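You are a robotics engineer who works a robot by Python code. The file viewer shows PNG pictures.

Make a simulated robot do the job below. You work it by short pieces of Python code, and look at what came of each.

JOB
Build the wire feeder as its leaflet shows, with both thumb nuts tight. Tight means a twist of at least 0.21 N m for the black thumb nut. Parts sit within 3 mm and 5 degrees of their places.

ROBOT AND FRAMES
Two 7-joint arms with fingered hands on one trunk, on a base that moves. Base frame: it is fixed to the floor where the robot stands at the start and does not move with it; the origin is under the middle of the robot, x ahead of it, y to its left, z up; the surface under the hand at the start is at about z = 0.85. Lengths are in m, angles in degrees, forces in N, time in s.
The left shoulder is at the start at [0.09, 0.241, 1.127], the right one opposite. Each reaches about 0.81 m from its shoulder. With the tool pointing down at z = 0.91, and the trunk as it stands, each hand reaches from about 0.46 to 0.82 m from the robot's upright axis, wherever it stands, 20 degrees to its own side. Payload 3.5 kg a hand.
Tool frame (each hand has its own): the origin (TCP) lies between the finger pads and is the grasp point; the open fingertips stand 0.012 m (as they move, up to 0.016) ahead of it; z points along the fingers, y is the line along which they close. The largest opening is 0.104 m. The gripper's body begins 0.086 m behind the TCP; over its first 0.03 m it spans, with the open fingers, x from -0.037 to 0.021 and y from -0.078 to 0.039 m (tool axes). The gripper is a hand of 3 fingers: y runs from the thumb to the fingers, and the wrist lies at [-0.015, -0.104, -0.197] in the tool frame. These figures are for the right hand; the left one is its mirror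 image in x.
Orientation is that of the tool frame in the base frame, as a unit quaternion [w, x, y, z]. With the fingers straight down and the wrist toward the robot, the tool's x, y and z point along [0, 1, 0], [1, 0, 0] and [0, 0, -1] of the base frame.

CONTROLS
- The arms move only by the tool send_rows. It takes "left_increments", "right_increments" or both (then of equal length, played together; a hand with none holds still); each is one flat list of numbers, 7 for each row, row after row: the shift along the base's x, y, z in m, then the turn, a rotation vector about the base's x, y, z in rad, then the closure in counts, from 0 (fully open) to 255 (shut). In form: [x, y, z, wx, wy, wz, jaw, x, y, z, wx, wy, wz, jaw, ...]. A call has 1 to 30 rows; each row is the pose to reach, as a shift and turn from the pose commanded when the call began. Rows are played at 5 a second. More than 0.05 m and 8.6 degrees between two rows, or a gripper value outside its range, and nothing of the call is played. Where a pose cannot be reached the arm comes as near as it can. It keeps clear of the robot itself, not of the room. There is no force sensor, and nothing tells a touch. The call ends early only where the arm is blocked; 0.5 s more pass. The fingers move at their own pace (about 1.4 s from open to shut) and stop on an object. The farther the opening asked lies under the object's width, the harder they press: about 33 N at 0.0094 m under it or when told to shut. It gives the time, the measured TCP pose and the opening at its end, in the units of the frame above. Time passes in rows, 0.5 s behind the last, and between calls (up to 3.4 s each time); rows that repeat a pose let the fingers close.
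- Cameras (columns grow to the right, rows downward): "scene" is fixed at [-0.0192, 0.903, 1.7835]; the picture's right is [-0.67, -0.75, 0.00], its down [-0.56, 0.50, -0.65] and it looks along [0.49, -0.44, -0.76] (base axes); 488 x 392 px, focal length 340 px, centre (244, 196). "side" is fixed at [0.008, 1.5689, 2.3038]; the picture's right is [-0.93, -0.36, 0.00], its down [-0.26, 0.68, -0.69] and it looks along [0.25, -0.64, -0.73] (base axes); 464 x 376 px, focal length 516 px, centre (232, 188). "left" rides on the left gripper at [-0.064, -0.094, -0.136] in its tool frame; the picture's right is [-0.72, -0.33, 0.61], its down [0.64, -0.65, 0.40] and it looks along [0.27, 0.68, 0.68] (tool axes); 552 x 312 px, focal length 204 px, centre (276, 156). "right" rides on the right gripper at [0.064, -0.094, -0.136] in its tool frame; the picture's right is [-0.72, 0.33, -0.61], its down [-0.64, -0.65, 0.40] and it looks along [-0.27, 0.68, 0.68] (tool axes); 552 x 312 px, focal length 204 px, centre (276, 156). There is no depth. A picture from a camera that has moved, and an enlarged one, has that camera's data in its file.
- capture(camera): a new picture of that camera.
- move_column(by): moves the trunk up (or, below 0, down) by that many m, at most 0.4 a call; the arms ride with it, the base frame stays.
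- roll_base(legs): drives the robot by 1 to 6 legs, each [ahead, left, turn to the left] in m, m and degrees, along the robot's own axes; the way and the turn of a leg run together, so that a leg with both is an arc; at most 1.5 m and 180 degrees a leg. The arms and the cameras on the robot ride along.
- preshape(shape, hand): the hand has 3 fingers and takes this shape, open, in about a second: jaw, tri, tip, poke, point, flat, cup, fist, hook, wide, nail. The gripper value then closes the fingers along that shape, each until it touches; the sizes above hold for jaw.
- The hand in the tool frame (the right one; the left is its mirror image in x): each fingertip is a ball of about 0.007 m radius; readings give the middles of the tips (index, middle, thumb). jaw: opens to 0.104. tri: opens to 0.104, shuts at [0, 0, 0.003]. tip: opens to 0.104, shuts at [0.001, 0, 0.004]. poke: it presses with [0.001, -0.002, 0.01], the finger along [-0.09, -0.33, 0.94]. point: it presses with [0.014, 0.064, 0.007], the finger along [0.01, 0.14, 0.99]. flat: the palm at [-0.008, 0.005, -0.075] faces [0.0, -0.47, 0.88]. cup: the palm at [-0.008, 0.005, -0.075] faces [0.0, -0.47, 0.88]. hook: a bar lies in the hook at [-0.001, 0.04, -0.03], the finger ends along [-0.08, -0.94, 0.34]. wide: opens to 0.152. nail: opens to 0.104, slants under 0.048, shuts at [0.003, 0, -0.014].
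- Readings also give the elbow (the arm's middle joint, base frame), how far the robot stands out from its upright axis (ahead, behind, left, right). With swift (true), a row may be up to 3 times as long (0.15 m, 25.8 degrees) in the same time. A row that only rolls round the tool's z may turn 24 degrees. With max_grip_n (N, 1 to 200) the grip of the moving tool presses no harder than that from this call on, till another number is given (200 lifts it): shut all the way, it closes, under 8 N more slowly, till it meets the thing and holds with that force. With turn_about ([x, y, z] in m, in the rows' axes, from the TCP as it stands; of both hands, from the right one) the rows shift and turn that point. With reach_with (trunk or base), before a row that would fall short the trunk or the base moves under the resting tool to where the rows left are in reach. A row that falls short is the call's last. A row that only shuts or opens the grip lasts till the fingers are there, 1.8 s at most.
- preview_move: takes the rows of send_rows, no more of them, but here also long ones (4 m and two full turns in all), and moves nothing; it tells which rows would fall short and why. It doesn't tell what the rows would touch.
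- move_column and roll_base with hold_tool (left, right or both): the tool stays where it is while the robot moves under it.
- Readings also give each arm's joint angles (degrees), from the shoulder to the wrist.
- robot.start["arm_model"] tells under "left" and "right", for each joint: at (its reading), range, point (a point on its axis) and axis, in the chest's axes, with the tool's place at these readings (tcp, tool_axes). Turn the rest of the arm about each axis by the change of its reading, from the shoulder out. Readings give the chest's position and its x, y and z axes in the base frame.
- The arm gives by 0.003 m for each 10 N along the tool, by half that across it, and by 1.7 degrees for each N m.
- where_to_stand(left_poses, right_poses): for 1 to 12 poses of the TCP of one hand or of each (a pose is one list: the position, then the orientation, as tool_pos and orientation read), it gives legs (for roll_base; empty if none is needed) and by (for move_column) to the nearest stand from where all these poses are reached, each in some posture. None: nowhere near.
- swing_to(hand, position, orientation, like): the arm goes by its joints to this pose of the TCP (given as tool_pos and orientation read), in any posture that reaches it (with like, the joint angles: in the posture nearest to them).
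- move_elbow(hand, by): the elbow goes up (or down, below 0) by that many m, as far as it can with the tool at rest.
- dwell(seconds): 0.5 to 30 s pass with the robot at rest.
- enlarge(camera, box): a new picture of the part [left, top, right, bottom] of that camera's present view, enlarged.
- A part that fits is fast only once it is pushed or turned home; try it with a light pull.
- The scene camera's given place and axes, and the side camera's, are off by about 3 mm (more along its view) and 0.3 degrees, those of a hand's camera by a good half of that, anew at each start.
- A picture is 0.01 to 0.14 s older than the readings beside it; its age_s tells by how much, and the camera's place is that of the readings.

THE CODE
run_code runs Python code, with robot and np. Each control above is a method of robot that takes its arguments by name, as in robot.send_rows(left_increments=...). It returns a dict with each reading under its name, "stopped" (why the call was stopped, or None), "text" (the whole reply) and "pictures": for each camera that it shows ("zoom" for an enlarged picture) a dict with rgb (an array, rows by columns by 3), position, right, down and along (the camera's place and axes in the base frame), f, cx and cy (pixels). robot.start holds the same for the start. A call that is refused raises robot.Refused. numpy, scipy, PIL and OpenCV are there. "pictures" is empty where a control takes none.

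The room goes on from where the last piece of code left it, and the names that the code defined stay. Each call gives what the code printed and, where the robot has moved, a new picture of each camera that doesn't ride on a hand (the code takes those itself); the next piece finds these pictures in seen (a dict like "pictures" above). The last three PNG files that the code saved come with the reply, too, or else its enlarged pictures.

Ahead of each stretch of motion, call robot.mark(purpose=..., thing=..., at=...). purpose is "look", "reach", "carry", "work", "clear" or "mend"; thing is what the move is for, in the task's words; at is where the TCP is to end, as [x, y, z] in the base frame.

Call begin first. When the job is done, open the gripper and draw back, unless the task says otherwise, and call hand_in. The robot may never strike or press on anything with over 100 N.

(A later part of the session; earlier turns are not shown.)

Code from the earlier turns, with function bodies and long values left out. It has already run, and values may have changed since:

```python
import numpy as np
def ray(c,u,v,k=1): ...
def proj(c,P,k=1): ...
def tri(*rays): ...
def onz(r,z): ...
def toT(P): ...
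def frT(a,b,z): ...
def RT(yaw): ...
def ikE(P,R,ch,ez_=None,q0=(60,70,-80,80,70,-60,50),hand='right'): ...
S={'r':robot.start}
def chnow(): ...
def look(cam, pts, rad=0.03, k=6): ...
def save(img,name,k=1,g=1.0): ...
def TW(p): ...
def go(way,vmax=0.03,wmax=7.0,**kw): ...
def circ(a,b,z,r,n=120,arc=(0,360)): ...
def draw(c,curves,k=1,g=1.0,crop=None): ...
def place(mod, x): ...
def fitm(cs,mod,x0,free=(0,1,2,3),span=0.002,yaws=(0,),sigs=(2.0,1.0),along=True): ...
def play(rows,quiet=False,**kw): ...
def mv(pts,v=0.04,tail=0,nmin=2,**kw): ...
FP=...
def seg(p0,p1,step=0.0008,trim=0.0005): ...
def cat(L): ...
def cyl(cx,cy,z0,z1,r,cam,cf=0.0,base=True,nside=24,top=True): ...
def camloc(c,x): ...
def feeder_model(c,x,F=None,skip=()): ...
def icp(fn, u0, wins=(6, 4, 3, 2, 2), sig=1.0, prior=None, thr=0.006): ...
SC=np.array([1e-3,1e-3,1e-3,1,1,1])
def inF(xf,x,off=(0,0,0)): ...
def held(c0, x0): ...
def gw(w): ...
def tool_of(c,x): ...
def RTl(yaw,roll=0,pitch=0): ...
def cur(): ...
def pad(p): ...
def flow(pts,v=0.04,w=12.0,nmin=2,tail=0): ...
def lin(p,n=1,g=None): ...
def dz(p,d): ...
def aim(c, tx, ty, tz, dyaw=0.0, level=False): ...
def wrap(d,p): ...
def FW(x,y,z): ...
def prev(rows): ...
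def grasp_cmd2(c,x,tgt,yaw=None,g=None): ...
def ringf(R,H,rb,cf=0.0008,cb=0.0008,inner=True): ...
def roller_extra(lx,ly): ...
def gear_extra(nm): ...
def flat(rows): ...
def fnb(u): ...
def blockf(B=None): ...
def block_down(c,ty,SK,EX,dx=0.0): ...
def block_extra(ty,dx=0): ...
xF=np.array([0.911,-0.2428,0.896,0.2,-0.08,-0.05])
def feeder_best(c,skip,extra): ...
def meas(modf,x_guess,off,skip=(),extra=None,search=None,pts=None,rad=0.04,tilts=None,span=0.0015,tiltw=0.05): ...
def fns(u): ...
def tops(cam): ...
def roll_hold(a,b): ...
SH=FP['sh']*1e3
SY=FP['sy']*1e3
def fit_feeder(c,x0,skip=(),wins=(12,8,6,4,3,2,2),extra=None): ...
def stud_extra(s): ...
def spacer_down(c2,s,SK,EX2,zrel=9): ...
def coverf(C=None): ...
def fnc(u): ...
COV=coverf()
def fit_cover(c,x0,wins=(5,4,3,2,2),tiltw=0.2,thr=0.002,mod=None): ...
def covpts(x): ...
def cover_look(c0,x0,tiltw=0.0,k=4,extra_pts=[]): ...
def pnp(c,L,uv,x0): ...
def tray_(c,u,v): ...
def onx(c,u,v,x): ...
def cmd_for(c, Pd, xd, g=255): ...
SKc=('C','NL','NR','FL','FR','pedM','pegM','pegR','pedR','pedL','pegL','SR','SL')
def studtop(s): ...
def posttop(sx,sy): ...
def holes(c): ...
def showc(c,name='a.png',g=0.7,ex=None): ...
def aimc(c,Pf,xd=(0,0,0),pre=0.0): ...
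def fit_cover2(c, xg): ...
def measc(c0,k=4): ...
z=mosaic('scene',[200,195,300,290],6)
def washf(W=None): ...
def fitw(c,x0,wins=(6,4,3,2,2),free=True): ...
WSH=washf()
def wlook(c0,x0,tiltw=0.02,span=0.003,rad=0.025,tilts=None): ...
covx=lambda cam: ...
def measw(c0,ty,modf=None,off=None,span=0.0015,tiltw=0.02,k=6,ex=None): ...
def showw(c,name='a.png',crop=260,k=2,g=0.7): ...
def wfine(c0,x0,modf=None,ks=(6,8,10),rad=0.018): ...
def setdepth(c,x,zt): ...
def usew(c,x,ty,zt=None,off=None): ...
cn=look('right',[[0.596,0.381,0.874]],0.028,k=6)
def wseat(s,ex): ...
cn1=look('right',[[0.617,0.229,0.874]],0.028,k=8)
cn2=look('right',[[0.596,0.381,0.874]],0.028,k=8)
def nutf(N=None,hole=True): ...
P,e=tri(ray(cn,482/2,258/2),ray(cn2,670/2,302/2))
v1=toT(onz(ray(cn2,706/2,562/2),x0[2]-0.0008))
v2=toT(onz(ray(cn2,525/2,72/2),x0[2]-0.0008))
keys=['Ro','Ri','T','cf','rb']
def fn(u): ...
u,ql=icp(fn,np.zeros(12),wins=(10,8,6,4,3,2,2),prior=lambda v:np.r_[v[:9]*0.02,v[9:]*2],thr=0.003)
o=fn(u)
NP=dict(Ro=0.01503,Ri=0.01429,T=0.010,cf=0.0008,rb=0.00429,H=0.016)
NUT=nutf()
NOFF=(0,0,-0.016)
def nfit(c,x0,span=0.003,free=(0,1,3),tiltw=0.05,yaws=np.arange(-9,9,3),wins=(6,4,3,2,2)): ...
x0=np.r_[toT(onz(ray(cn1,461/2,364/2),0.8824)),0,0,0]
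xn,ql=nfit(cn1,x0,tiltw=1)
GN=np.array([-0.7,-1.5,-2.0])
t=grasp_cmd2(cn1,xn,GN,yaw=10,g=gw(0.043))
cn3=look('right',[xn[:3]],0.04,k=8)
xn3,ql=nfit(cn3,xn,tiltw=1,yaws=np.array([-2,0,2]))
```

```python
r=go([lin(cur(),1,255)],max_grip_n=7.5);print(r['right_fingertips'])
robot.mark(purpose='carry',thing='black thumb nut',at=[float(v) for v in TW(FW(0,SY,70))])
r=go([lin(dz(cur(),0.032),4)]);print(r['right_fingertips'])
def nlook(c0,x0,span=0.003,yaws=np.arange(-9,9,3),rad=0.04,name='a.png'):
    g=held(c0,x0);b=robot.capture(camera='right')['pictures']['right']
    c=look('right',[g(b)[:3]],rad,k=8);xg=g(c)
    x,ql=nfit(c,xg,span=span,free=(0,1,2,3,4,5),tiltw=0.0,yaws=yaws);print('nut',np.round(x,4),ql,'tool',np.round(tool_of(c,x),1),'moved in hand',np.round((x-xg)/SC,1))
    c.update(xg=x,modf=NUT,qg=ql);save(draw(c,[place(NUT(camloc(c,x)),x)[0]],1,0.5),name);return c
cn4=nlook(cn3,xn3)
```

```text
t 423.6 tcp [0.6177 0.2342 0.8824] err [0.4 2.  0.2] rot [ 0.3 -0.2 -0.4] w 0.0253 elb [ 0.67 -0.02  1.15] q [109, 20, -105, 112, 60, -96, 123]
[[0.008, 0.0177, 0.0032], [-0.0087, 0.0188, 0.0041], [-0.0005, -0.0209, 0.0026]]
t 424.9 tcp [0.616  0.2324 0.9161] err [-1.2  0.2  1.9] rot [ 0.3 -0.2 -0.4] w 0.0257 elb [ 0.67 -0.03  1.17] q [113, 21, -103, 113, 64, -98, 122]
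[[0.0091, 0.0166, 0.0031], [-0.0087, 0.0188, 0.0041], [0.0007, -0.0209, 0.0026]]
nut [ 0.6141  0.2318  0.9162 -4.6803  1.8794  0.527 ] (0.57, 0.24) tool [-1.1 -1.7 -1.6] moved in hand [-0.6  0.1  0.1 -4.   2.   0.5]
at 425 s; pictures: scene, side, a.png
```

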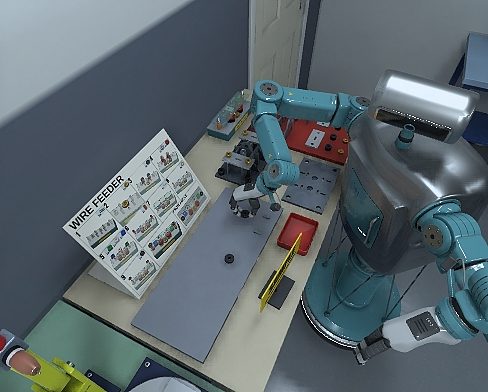

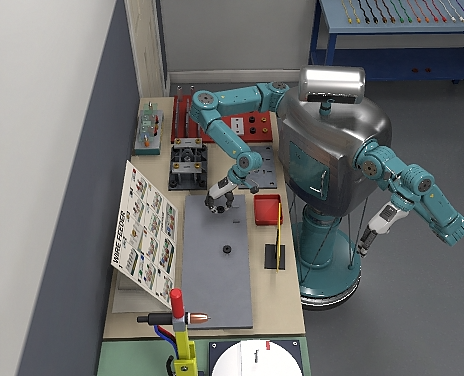

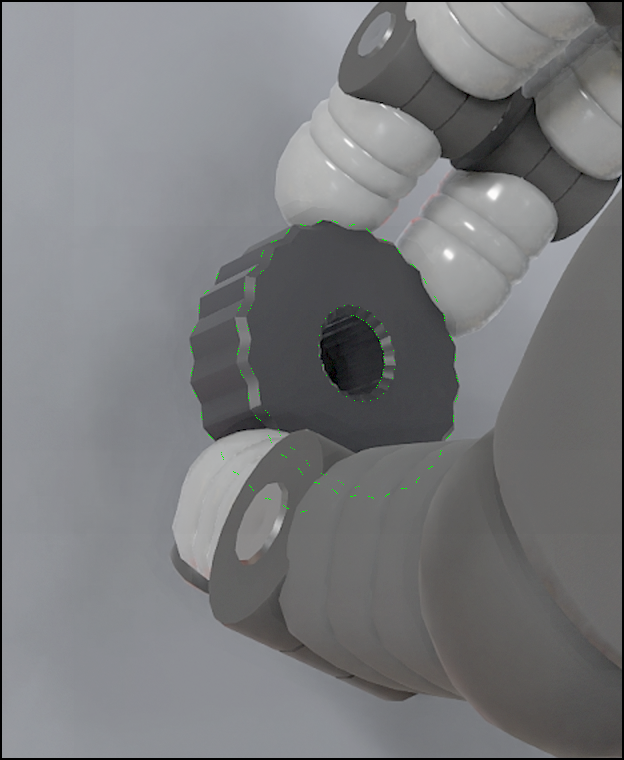

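```python
def sweep(ch,P,ez_,yaws,q0):
    q=q0
    for yw in yaws:
        q,e,el=ikE(frT(*P),RT(yw),ch,ez_,q);print(yw,np.round(q).astype(int),round(e,4),np.round(el,2))
P=FW(0,SY,62)
for ez_ in (1.13,1.22):
    print('elbow',ez_);sweep(chnow(),P,ez_,(0,30,60,75,90,105),[119,88,-107,101,60,-68,60]);sweep(chnow(),P,ez_,(-30,-45,-60,-75,-90),[119,88,-107,101,60,-68,60])
save(z['rgb'][::6,::6],'b.png')
```

```text
elbow 1.13
0 [109  88 -90 102  62 -75  56] 0.0 [ 0.62 -0.35  1.12]
30 [ 49  93 -32  95  84 -59  15] 0.0 [ 0.61 -0.37  1.13]
60 [110  87 -91  79 108 -65 -32] 0.0 [ 0.62 -0.35  1.12]
75 [112  83 -94  69 118 -72 -52] 0.0 [ 0.64 -0.33  1.13]
90 [109  76 -91  56 123 -83 -71] 0.0 [ 0.66 -0.31  1.13]
105 [106  68 -87  41 123 -96 -88] 0.0 [ 0.68 -0.26  1.13]
-30 [112  79 -94  99  56 -94  86] 0.0 [ 0.65 -0.32  1.13]
-45 [ 110   74  -93   94   56 -103   99] 0.0 [ 0.66 -0.3   1.13]
-60 [ 109   69  -92   87   58 -110  110] 0.0 [ 0.67 -0.27  1.13]
-75 [ 113   64  -99   78   64 -114  122] 0.0 [ 0.68 -0.25  1.14]
-90 [ 120   57 -112   67   75 -114  133] 0.0 [ 0.69 -0.22  1.16]
elbow 1.22
0 [ 163   87 -146  102   63  -72   57] 0.0001 [ 0.62 -0.35  1.13]
30 [ 12 111 -15  95 103 -38  14] 0.0 [ 0.6  -0.35  1.22]
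60 [ 161   86 -146   79  112  -61  -33] 0.0001 [ 0.62 -0.35  1.14]
75 [ 153   79 -146   69  130  -66  -57] 0.0 [ 0.63 -0.33  1.16]
90 [ 144   71 -146   56  146  -75  -79] 0.0 [ 0.65 -0.3   1.17]
105 [ 133   62 -146   41  157  -87  -98] 0.0 [ 0.67 -0.25  1.17]
-30 [ 154   73 -146   99   65  -83   92] 0.0 [ 0.64 -0.31  1.18]
-45 [ 150   66 -146   94   71  -88  106] 0.0 [ 0.65 -0.29  1.2 ]
-60 [ 146   60 -146   87   78  -92  117] 0.0 [ 0.66 -0.26  1.21]
-75 [ 140   55 -144   78   86  -97  126] 0.0 [ 0.67 -0.23  1.21]
-90 [ 136   49 -145   67   95 -101  134] 0.0 [ 0.68 -0.2   1.21]
at 425 s; pictures: b.png
```

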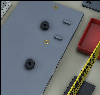

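```python
h=cmd_for(cn4,FW(0,SY,SH+16+11),(cn4['xg'][3]+75,0,0));print(h)
via=[(0.625,0.22,0.965,12,255),(0.70,0.11,1.025,25,255),(0.83,-0.04,1.025,58,255,h[5]*0.6,h[6]*0.6),(h[0]-0.008,h[1]+0.008,h[2]+0.022,h[3]-4,255,h[5],h[6]),h]
rows=flow(via,v=0.04,tail=1);print(len(rows));r=play(prev(rows));print(r['right_fingertips'])
b=robot.capture(camera='right')['pictures']['right'];save(b['rgb'],'c.png',2,0.8)
def washx(s): return lambda cam: place(WSH(cam-np.array([0,s*SY/1e3,0.0395])),[0,s*SY/1e3,0.0395,0,0,0])
def studup(s): return lambda cam: cyl(0,s*FP['sy'],0.040,FP['sh'],FP['sr'],cam,0.0008,nside=40,base=False)
def spcx(s): return lambda cam: cyl(0,s*FP['sy'],0.0,0.029,0.009,cam,0.0,nside=30,top=False)
def EXn(s): return [studup(s),tops,gear_extra('gold'),block_extra(0),block_extra(s*77.5),covx,washx(s)]
def measn(c0,s,k=6,yaws=np.array([-3,0,3])):
    t=toT(np.array(S['r']['right_tool_pos']));ex=EXn(s);ty=s*SY
    c=look('right',[FW(x_,ty+y_,z_) for x_,y_,z_ in ((-50,s*17,0),(50,s*17,0),(-50,-s*90,0),(30,-s*90,38),(0,0,70))]+[t],0.03,k=k)
    xf,qf=feeder_best(c,SKc,ex);xg=held(c0,c0['xg'])(c)
    x,qg=nfit(c,xg,span=0.0012,free=(0,1,2,3,4,5),tiltw=0.0,yaws=yaws);rel=inF(xf,x,NOFF)
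    c.update(xf=xf,xg=x,rel=rel,skip=SKc,modf=NUT,qg=qg,qf=qf,ex=ex)
    print('feeder',np.round(xf,4),qf,'| nut bottom vs stud top',np.round(rel-[0,ty,SH,0,0,0],2),qg,'tool',np.round(tool_of(c,x),1),'moved in hand',np.round((x-xg)/SC,1));return c
cn5=measn(cn4,1);showw(cn5,crop=200,k=2,g=0.6);showw(cn5,'b.png',None,1)
```

```text
[  0.9096  -0.1322   0.9775  84.6475 255.      -1.6395  -0.2894]
17
t 428.6 tcp [ 0.9095 -0.1317  0.9777] err [-0.1  0.4  0.2] rot [-0.01  0.21 -0.36] w 0.025 elb [ 0.64 -0.32  1.13] q [113, 80, -93, 64, 120, -79, -62]
[[0.0091, 0.0166, 0.0031], [-0.0087, 0.0188, 0.0041], [0.0001, -0.0203, 0.0022]]
feeder [ 0.9138 -0.2442  0.895   0.382   0.871  -0.3123] (0.22, 0.58) | nut bottom vs stud top [-2.08  3.16  8.79 71.1  -1.27  0.48] (0.6, 0.23) tool [-1.4 -1.5 -1.5] moved in hand [ 0.3  0.2 -0.1  1.4 -0.3 -0. ]
at 429 s; pictures: scene, side, c.png, a.png, b.png
```

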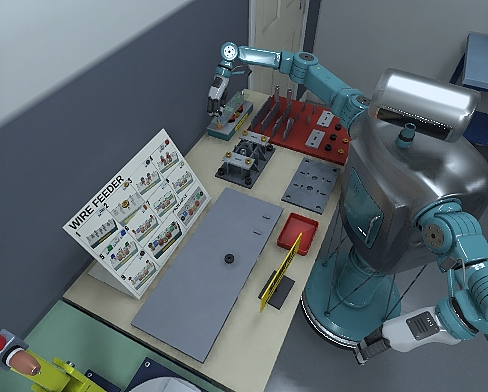

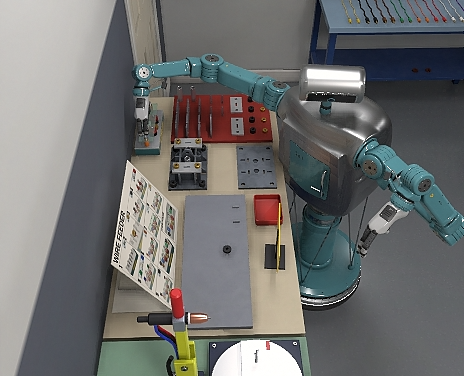

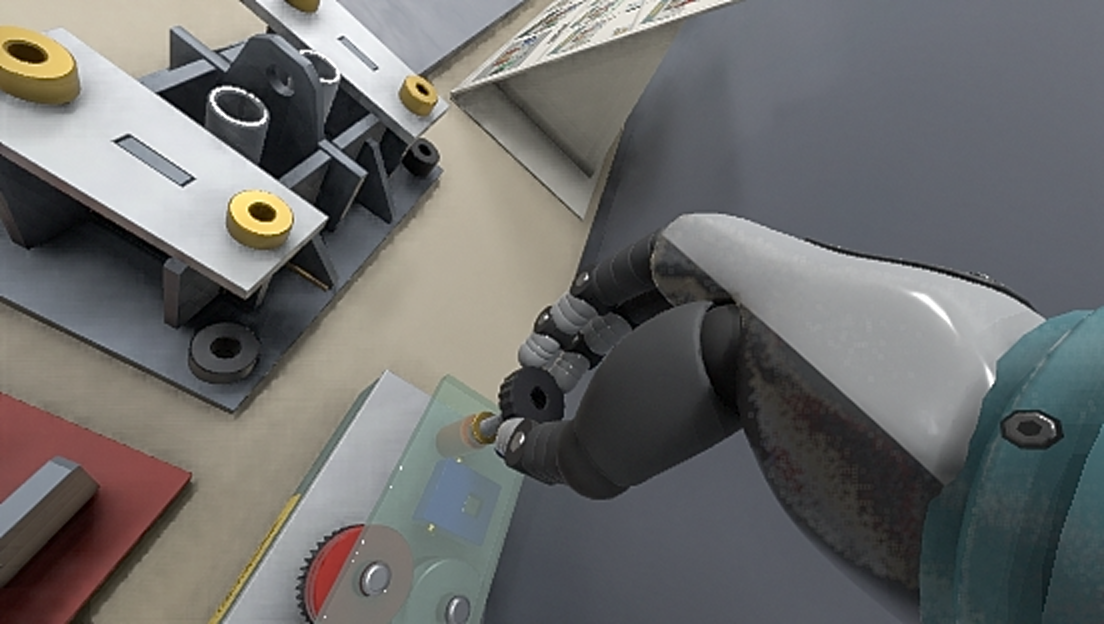

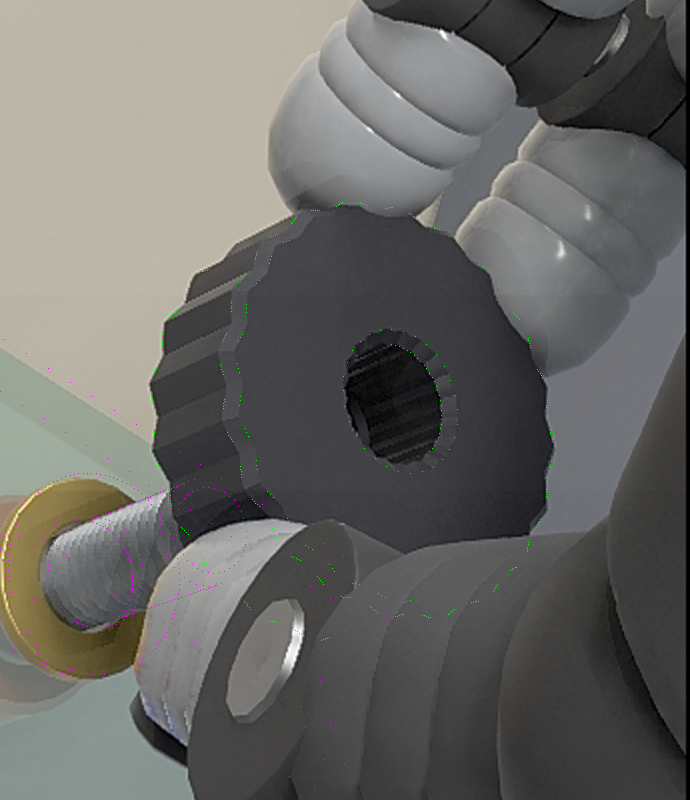

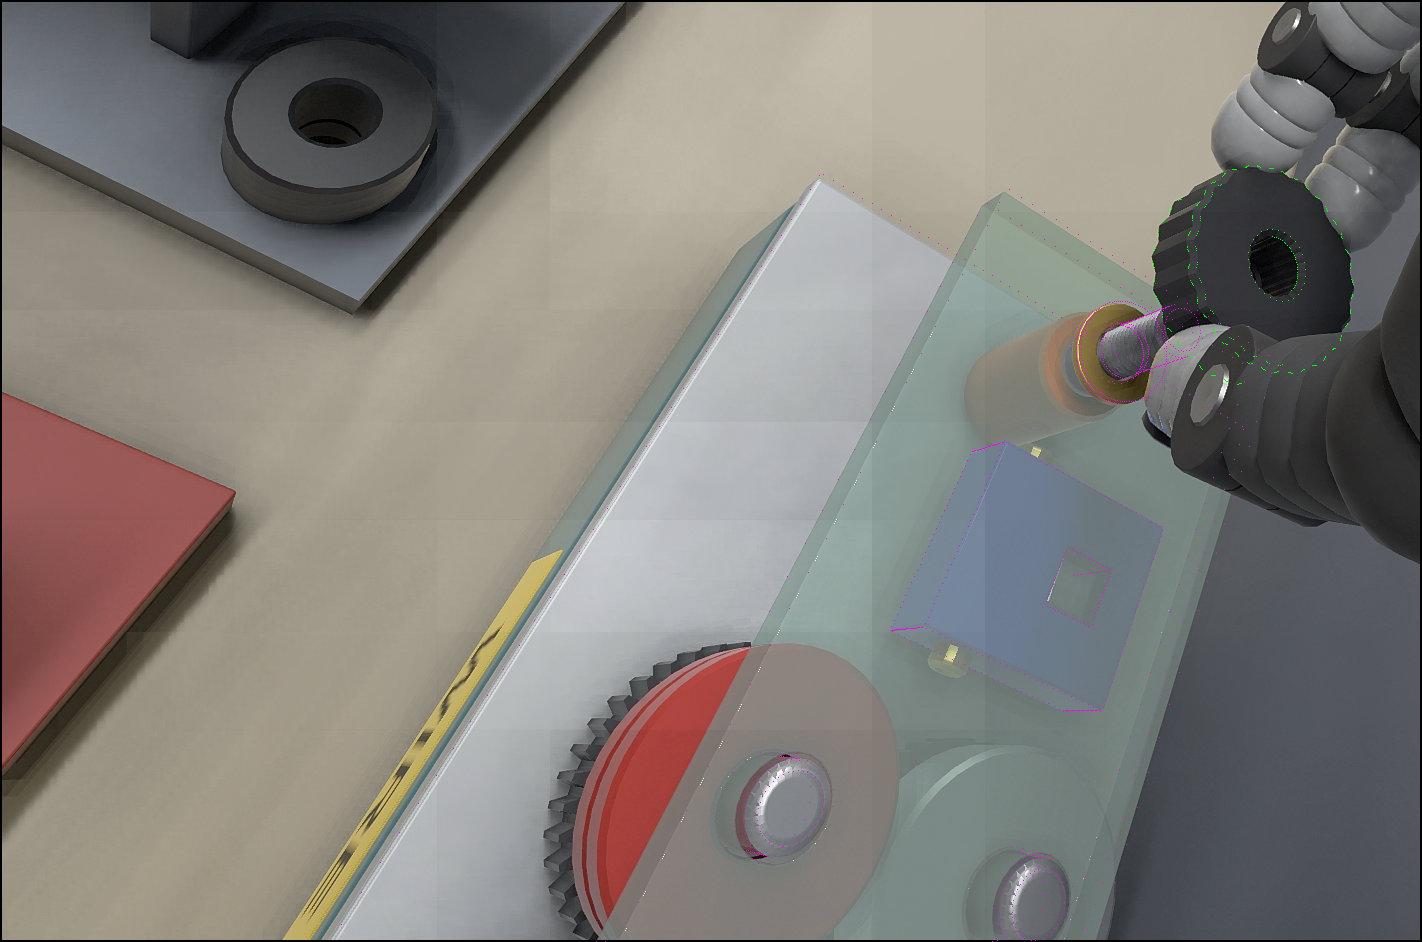

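```python
def fit_f2(c,x0,ex,wins=(8,6,4,3,2,2),tw=2.0,thr=0.003):
    cam=camloc(c,x0);m=cat([feeder_model(c,x0,skip=SKc)]+[e(cam) for e in ex])
    uv=proj(c,TW(place(m,x0)[0]));H_,W_=c['rgb'].shape[:2];ok=(uv[:,0]>8)&(uv[:,0]<W_-8)&(uv[:,1]>8)&(uv[:,1]<H_-8);m=(m[0][ok],m[1][ok])
    v,ql=icp(lambda v:[(c,*place(m,x0+v*SC))],np.zeros(6),wins,prior=lambda v:np.r_[v[:3]*0.05,v[3]*0.3,(x0[4:]+v[4:]-xF[4:])*tw],thr=thr);return x0+v*SC,ql
L=np.array([[-50.3,125.5,0],[-29.6,122.6,37.7],[-18.3,38.3,38.2],[18.3,38.3,38.2],[-0.3,108.7,39.5]])/1e3
uv=[[818,181],[1004,193],[792,803],[1037,905],[1119,352]]
x,e=pnp(cn5,L,uv,np.array(xF));print(x,e)
for x0 in (x,np.array(xF),np.array([0.911,-0.2435,0.896,0.14,0,0])):
    xf,qf=fit_f2(cn5,x0,cn5['ex']);print(np.round(xf,4),qf,np.round(inF(xf,cn5['xg'],NOFF)-[0,SY,SH,0,0,0],2))
xf,qf=fit_f2(cn5,x,cn5['ex']);cn5['xf']=xf;cn5['rel']=inF(xf,cn5['xg'],NOFF);showw(cn5,'b.png',None,1)
```

```text
[ 0.9129 -0.2454  0.8964 -0.3619 -1.0653 -0.0076] 1.2499194548813648
[ 0.9138 -0.2442  0.895   0.3891  0.8785 -0.299 ] (0.45, 0.55) [-2.07  3.17  8.75 71.1  -1.28  0.46]
[ 0.9093 -0.2432  0.8992 -0.0393 -0.735   1.2253] (0.14, 0.71) [-0.1   0.32  7.67 71.53  0.33 -1.07]
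[ 0.9096 -0.2455  0.9004 -0.2507 -2.1088  0.6233] (0.21, 0.64) [-0.15  1.12  9.15 71.74  1.71 -0.46]
at 429 s; pictures: b.png
```

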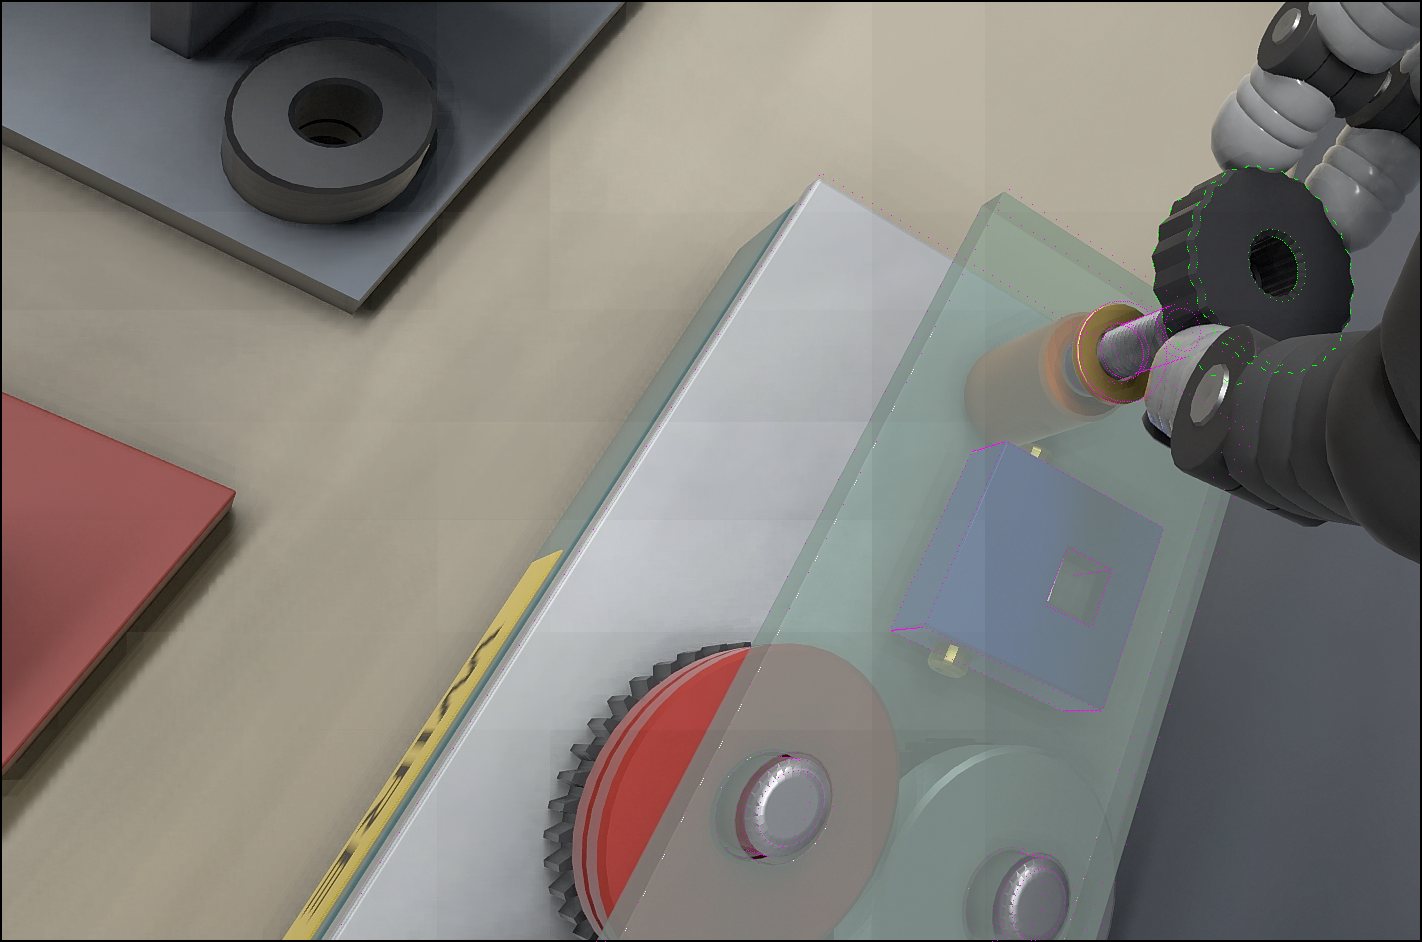

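```python
def EXn(s): return [studup(s),tops,lambda cam: place(COV,[-0.0005,-0.0002,0.0377,-0.1,0,0]),washx(s)]
cn5['ex']=EXn(1)
best=None
for x0 in (x,np.array(xF),np.array([0.911,-0.2435,0.896,0.14,0,0]),np.array([0.9125,-0.2445,0.895,0.14,0,0])):
    x1,s=fitm(cn5,cat([feeder_model(cn5,x0,skip=SKc)]+[e(camloc(cn5,x0)) for e in cn5['ex']]),x0,span=0.003,free=(0,1,2,3),sigs=(2.0,))
    xf,qf=fit_f2(cn5,x1,cn5['ex']);print(np.round(xf,4),qf,np.round(inF(xf,cn5['xg'],NOFF)-[0,SY,SH,0,0,0],2))
    if best is None or qf[0]>best[1][0]: best=(xf,qf)
xf=best[0];cn5['xf']=xf;cn5['rel']=inF(xf,cn5['xg'],NOFF);showw(cn5,'b.png',None,1)
```

```text
[ 0.9136 -0.245   0.896   0.1391 -0.2824 -0.3838] (0.5, 0.5) [-2.28  2.63 10.08 71.35 -0.12  0.54]
[ 0.9136 -0.245   0.896   0.1374 -0.2908 -0.3812] (0.49, 0.51) [-2.28  2.63 10.07 71.35 -0.11  0.54]
[ 0.9136 -0.245   0.896   0.1378 -0.2863 -0.3833] (0.5, 0.5) [-2.28  2.63 10.06 71.35 -0.11  0.54]
[ 0.9136 -0.245   0.896   0.1374 -0.2867 -0.386 ] (0.5, 0.51) [-2.28  2.63 10.06 71.35 -0.11  0.54]
at 429 s; pictures: b.png
```

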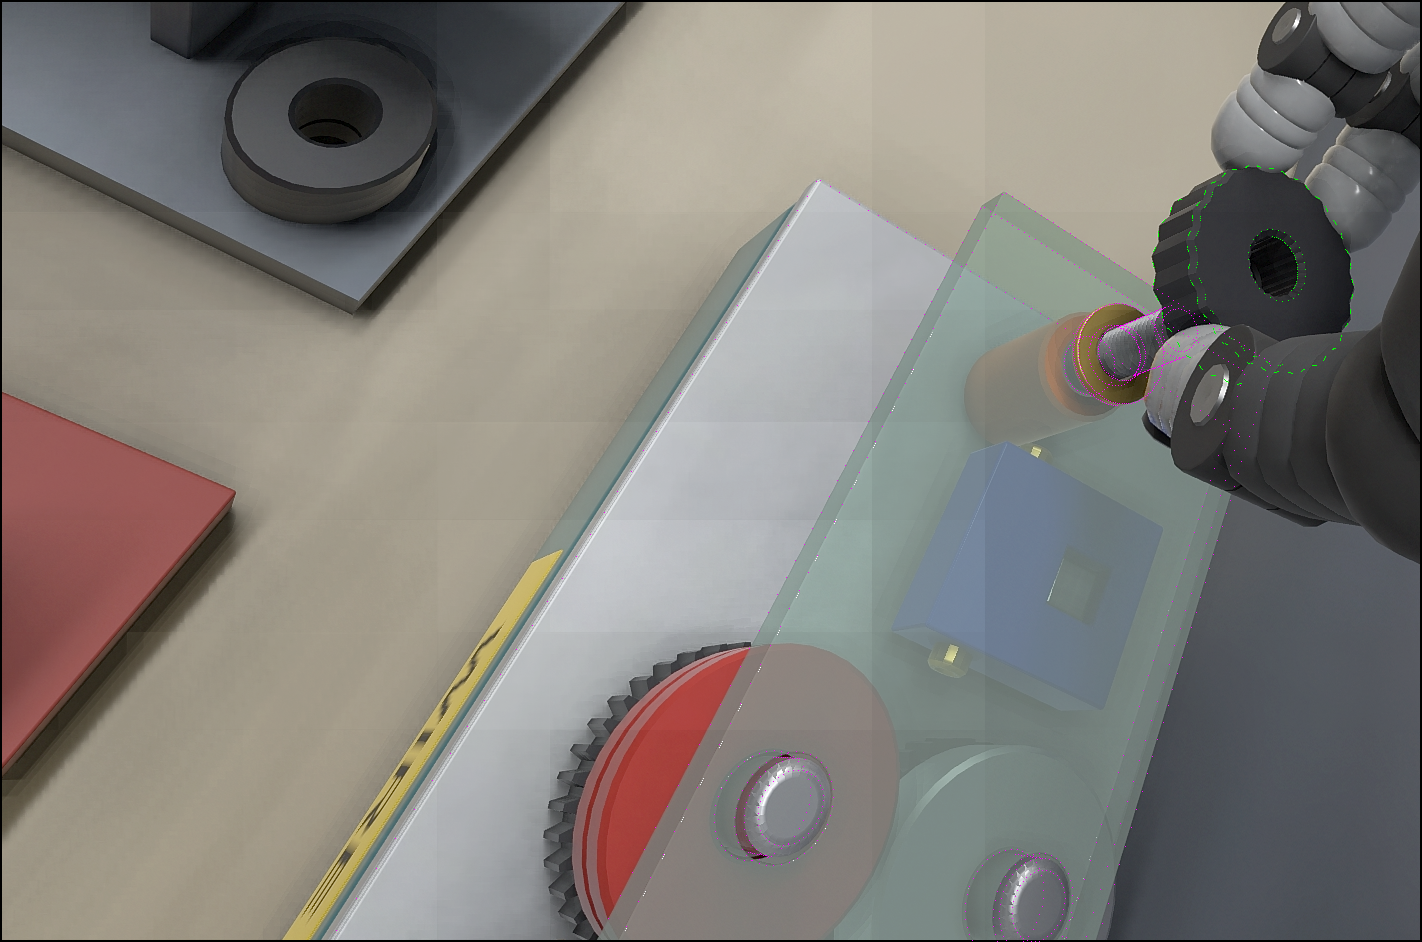

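```python
def feeder_n(c,ex,x0=None):
    best=None;x0=np.array(xF if x0 is None else x0,float)
    for d_ in (0,-0.0015,0.0015):
        xa=x0+np.array([0,0,d_,0,0,0]);cam=camloc(c,xa)
        x1,s=fitm(c,cat([feeder_model(c,xa,skip=SKc)]+[e(cam) for e in ex]),xa,span=0.004,free=(0,1,2,3),sigs=(2.0,))
        xf,qf=fit_f2(c,x1,ex)
        if best is None or qf[0]>best[1][0]: best=(xf,qf)
        if qf[0]>0.47: break
    return best
def measn(c0,s,k=6,yaws=np.array([-3,0,3]),guess=None,span=0.0012):
    t=toT(np.array(S['r']['right_tool_pos']));ex=EXn(s);ty=s*SY
    c=look('right',[FW(x_,ty+y_,z_) for x_,y_,z_ in ((-50,s*17,0),(50,s*17,0),(-50,-s*90,0),(30,-s*90,38),(0,0,70))]+[t],0.03,k=k)
    xf,qf=feeder_n(c,ex);xg=held(c0,c0['xg'])(c) if guess is None else guess(c,xf)
    x,qg=nfit(c,xg,span=span,free=(0,1,2,3,4,5),tiltw=0.0,yaws=yaws);rel=inF(xf,x,NOFF)
    c.update(xf=xf,xg=x,rel=rel,skip=SKc,modf=NUT,qg=qg,qf=qf,ex=ex)
    print('feeder',np.round(xf,4),qf,'| nut bottom vs stud top',np.round(rel-[0,ty,SH,0,0,0],2),qg,'tool',np.round(tool_of(c,x),1),'moved',np.round((x-xg)/SC,1));return c
t=aim(cn5,0,SY,SH+1.5,0,level=True);go([lin(dz(t,0.003),1),lin(t,1)])
cn6=measn(cn5,1);showw(cn6,crop=200,k=2,g=0.6)
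```

```text
t 429.3 tcp [ 0.9103 -0.1348  0.9675] err [-1.5  0.1 -1.5] rot [ 0.01  0.36 -0.25] w 0.025 elb [ 0.64 -0.32  1.13] q [112, 80, -94, 64, 121, -77, -64]
feeder [ 0.9133 -0.2456  0.8958  0.2317 -0.1039 -0.346 ] (0.48, 0.54) | nut bottom vs stud top [-0.26 -0.13  1.39 71.46  0.09  0.08] (0.61, 0.25) tool [-1.4 -1.5 -1.5] moved [ 0.  -0.   0.   0.1  0.   0. ]
at 429 s; pictures: scene, side, a.png
```

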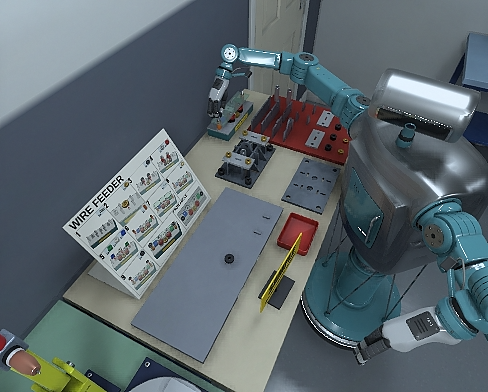

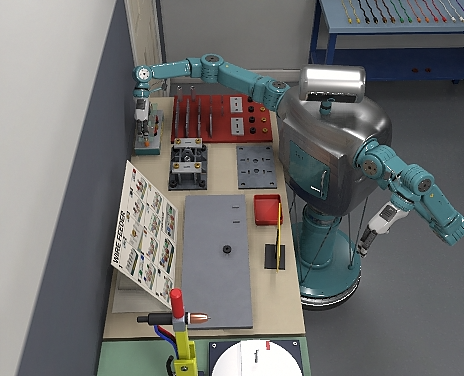

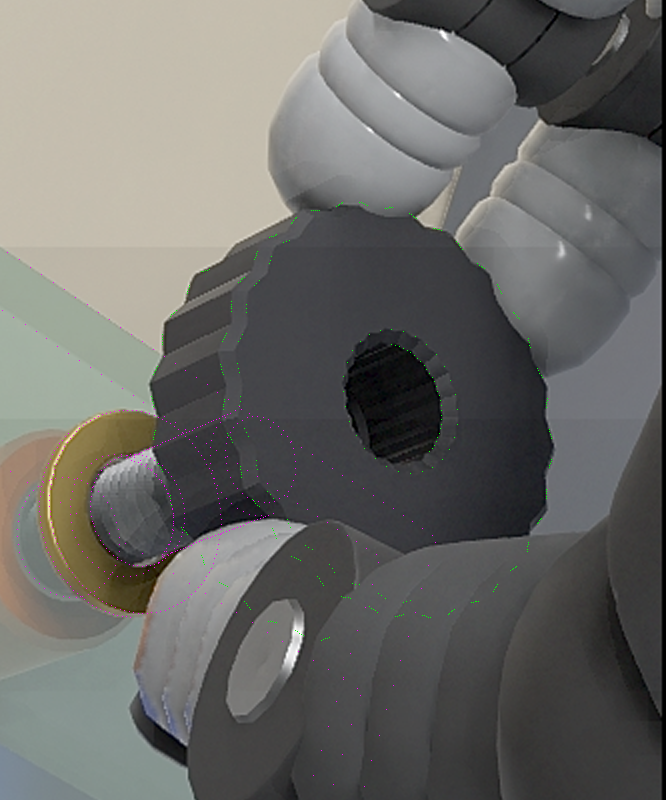

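```python
go([lin(aim(cn6,0,SY,SH-4,0),3)])
cn7=measn(cn6,1);showw(cn7,crop=200,k=2,g=0.6);print(S['r']['right_fingertips'])
```

```text
t 430.3 tcp [ 0.9116 -0.1346  0.9618] err [-0.6  0.1 -1.8] rot [ 0.01  0.36 -0.25] w 0.025 elb [ 0.64 -0.32  1.13] q [111, 80, -94, 64, 121, -77, -64]
feeder [ 0.9135 -0.2444  0.8949  0.1894 -0.1344 -0.4215] (0.44, 0.53) | nut bottom vs stud top [-0.15  0.   -3.35 71.32  0.03  0.09] (0.6, 0.24) tool [-1.4 -1.5 -1.6] moved [-0.1 -0.   0.  -0.1 -0.1 -0. ]
[[0.0091, 0.0166, 0.0031], [-0.0087, 0.0188, 0.0041], [0.0001, -0.0203, 0.0022]]
at 430 s; pictures: scene, side, a.png
```

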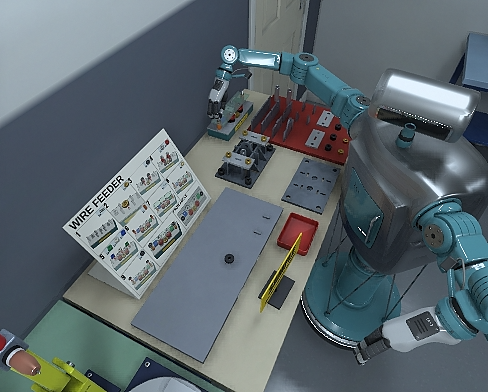

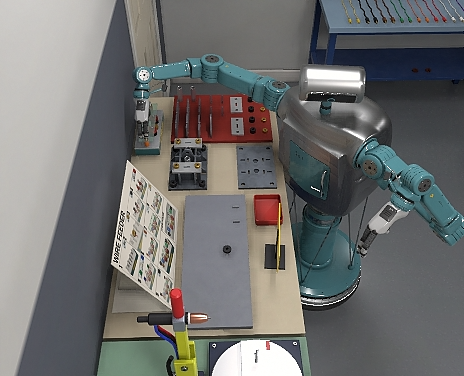

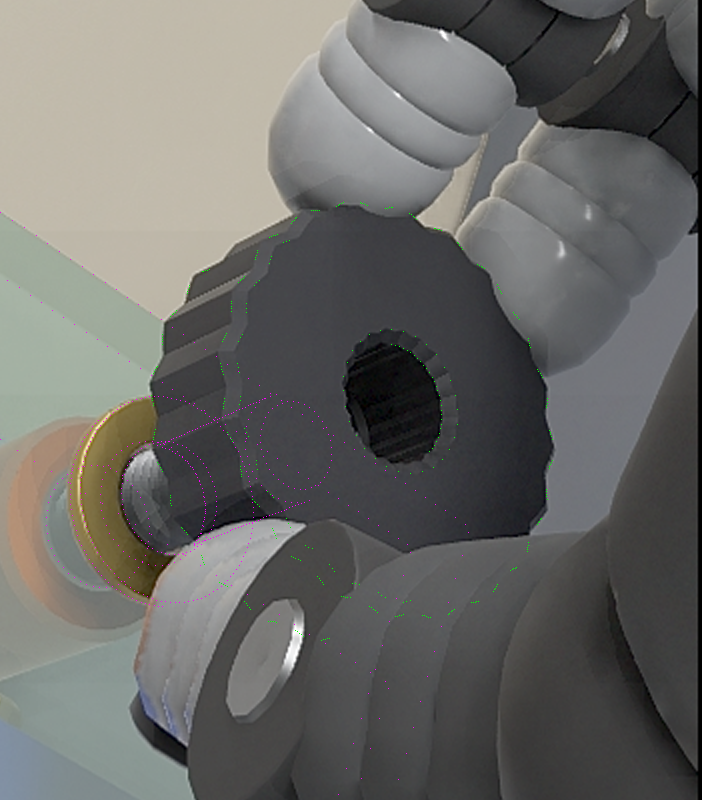

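```python
hist=[cn7]
for i in range(3):
    k=cur();c0=hist[-1]
    go([lin(dz(k,-0.004),2)])
    c=measn(c0,1);hist.append(c);print(S['r']['right_fingertips'])
    dn=c0['rel'][2]-c['rel'][2];dtool=tool_of(c,c['xg'])[2]-tool_of(cn6,cn6['xg'])[2]
    print('nut went down',round(dn,2),'in hand',round(dtool,2))
    if dn<2.8 or dtool<-0.5: break
showw(c,crop=200,k=2,g=0.6)
```

```text
t 431.0 tcp [ 0.9128 -0.134   0.9589] err [ 0.7  0.8 -0.7] rot [ 0.01  0.36 -0.25] w 0.025 elb [ 0.64 -0.33  1.13] q [111, 80, -94, 64, 122, -76, -64]
feeder [ 0.9145 -0.2456  0.8971  0.0915 -0.3238 -0.512 ] (0.41, 0.51) | nut bottom vs stud top [-0.13  0.07 -7.17 71.39  0.1   0.17] (0.61, 0.24) tool [-1.4 -1.5 -1.5] moved [ 0.1  0.1 -0.1  0.1  0.1  0. ]
[[0.0091, 0.0166, 0.0031], [-0.0087, 0.0188, 0.0041], [0.0001, -0.0203, 0.0022]]
nut went down 3.82 in hand 0.07
t 431.8 tcp [ 0.9108 -0.1339  0.9556] err [-1.3  0.8  0. ] rot [ 0.01  0.36 -0.25] w 0.0209 elb [ 0.64 -0.33  1.13] q [110, 80, -94, 64, 122, -76, -65]
feeder [ 0.9119 -0.2462  0.8978 -0.0144 -0.7555  0.6626] (0.3, 0.73) | nut bottom vs stud top [ -0.21  -0.32 -12.62  70.35   0.83  -0.8 ] (0.6, 0.24) tool [-1.1 -2.1 -0.6] moved [-0.4 -0.6 -0.8 -1.2  0.2  0.2]
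[[0.0082, 0.0169, 0.0042], [-0.0076, 0.0177, 0.0044], [0.0006, -0.0208, 0.003]]
nut went down 5.45 in hand 0.89
t 432.4 tcp [ 0.9117 -0.1341  0.9529] err [-0.5  0.6  1.3] rot [ 0.17  0.09 -0.25] w 0.0209 elb [ 0.64 -0.33  1.13] q [110, 80, -94, 64, 122, -75, -65]
feeder [ 0.9139 -0.2464  0.8958  0.1007 -0.277   0.064 ] (0.31, 0.61) | nut bottom vs stud top [ -0.43  -0.47 -12.17  70.21   0.22  -0.38] (0.59, 0.25) tool [-1.1 -2.2 -1.6] moved [ 0.  -0.2  0.9  0.  -0.2  0. ]
[[0.0082, 0.0169, 0.0042], [-0.0076, 0.0168, 0.004], [0.0006, -0.0208, 0.003]]
nut went down -0.45 in hand -0.06
at 432 s; pictures: scene, side, a.png
```

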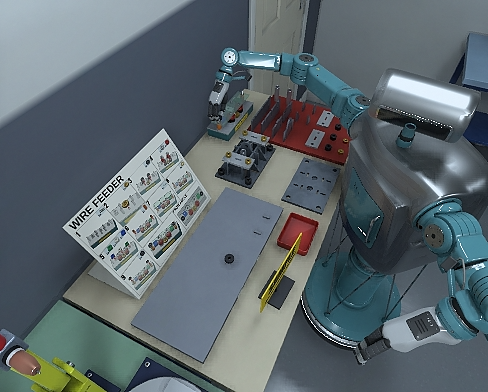

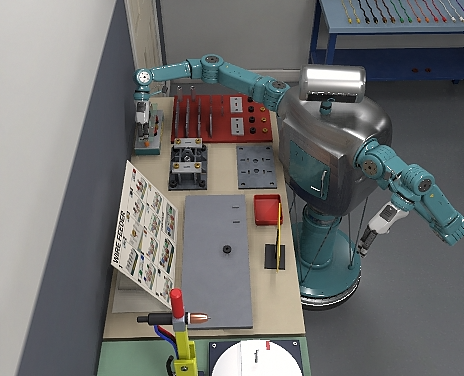

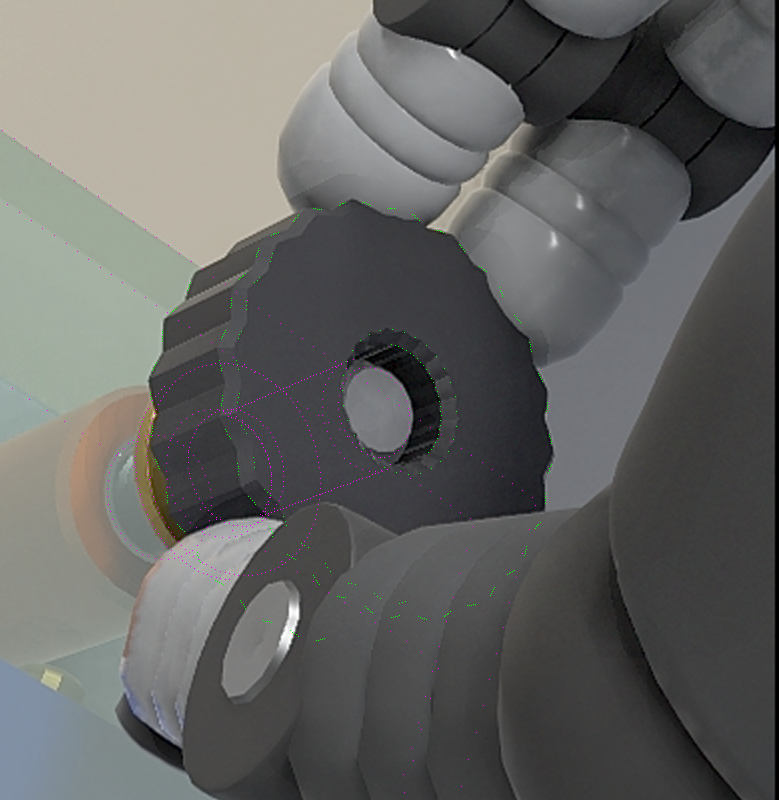

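```python
cn8=hist[-1]
AXT=np.array([-0.0005,0.0,0.0])   # the nut's axis in the tool frame
def turn_rows(k,yaw1,dzz=0.0,step=8.0,g=None,ease=True):
    k=np.array(k,float);P=k[:3]+toT(RTl(k[3],k[5],k[6])@AXT);D=yaw1-k[3]
    n=max(1,int(np.ceil(abs(D)/step)))
    while True:
        vel=np.ones(n)
        if ease and n>=4: vel[0]=0.5;vel[-1]=0.45
        if abs(D)*vel.max()/vel.sum()<=step+1e-6: break
        n+=1
    rows=[]
    for u in np.cumsum(vel)/vel.sum():
        R=RTl(k[3]+D*u,k[5],k[6]);rows.append((frT(*(P+[0,0,dzz*u]))-R@AXT,R,k[4] if g is None else g))
    return rows
robot.mark(purpose='work',thing='black thumb nut',at=frT(*cur()[:3]).tolist())
rows=turn_rows(cur(),-60,dzz=0.0008,step=8.2);print(len(rows),cur())
r=play(prev(rows));print(r['right_fingertips'])
b=robot.capture(camera='right')['pictures']['right'];save(b['rgb'],'c.png',2,0.8)
cn9=measn(cn8,1,yaws=np.arange(-9,9,3),span=0.002);showw(cn9,crop=200,k=2,g=0.6);showw(cn9,'b.png',None,1)
```

```text
19 [  0.9121  -0.1347   0.9516  84.6543 255.      -2.1644  -0.458 ]
t 436.7 tcp [ 0.9135 -0.1342  0.9528] err [0.4 0.3 0.4] rot [-0.   -0.14 -0.18] w 0.0254 elb [ 0.68 -0.26  1.14] q [112, 67, -98, 84, 60, -109, 110]
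[[0.0088, 0.0183, 0.0035], [-0.0086, 0.0188, 0.004], [0.0006, -0.02, 0.0026]]
feeder [ 0.9115 -0.2419  0.8968  0.1881 -0.6482 -0.3027] (0.26, 0.54) | nut bottom vs stud top [  0.16   0.31 -13.47 -74.33   0.63   0.61] (0.57, 0.25) tool [-0.3 -1.1 -2.3] moved [ 1.3 -0.6  0.7  0.  -0.   0. ]
at 437 s; pictures: scene, side, c.png, a.png, b.png
```

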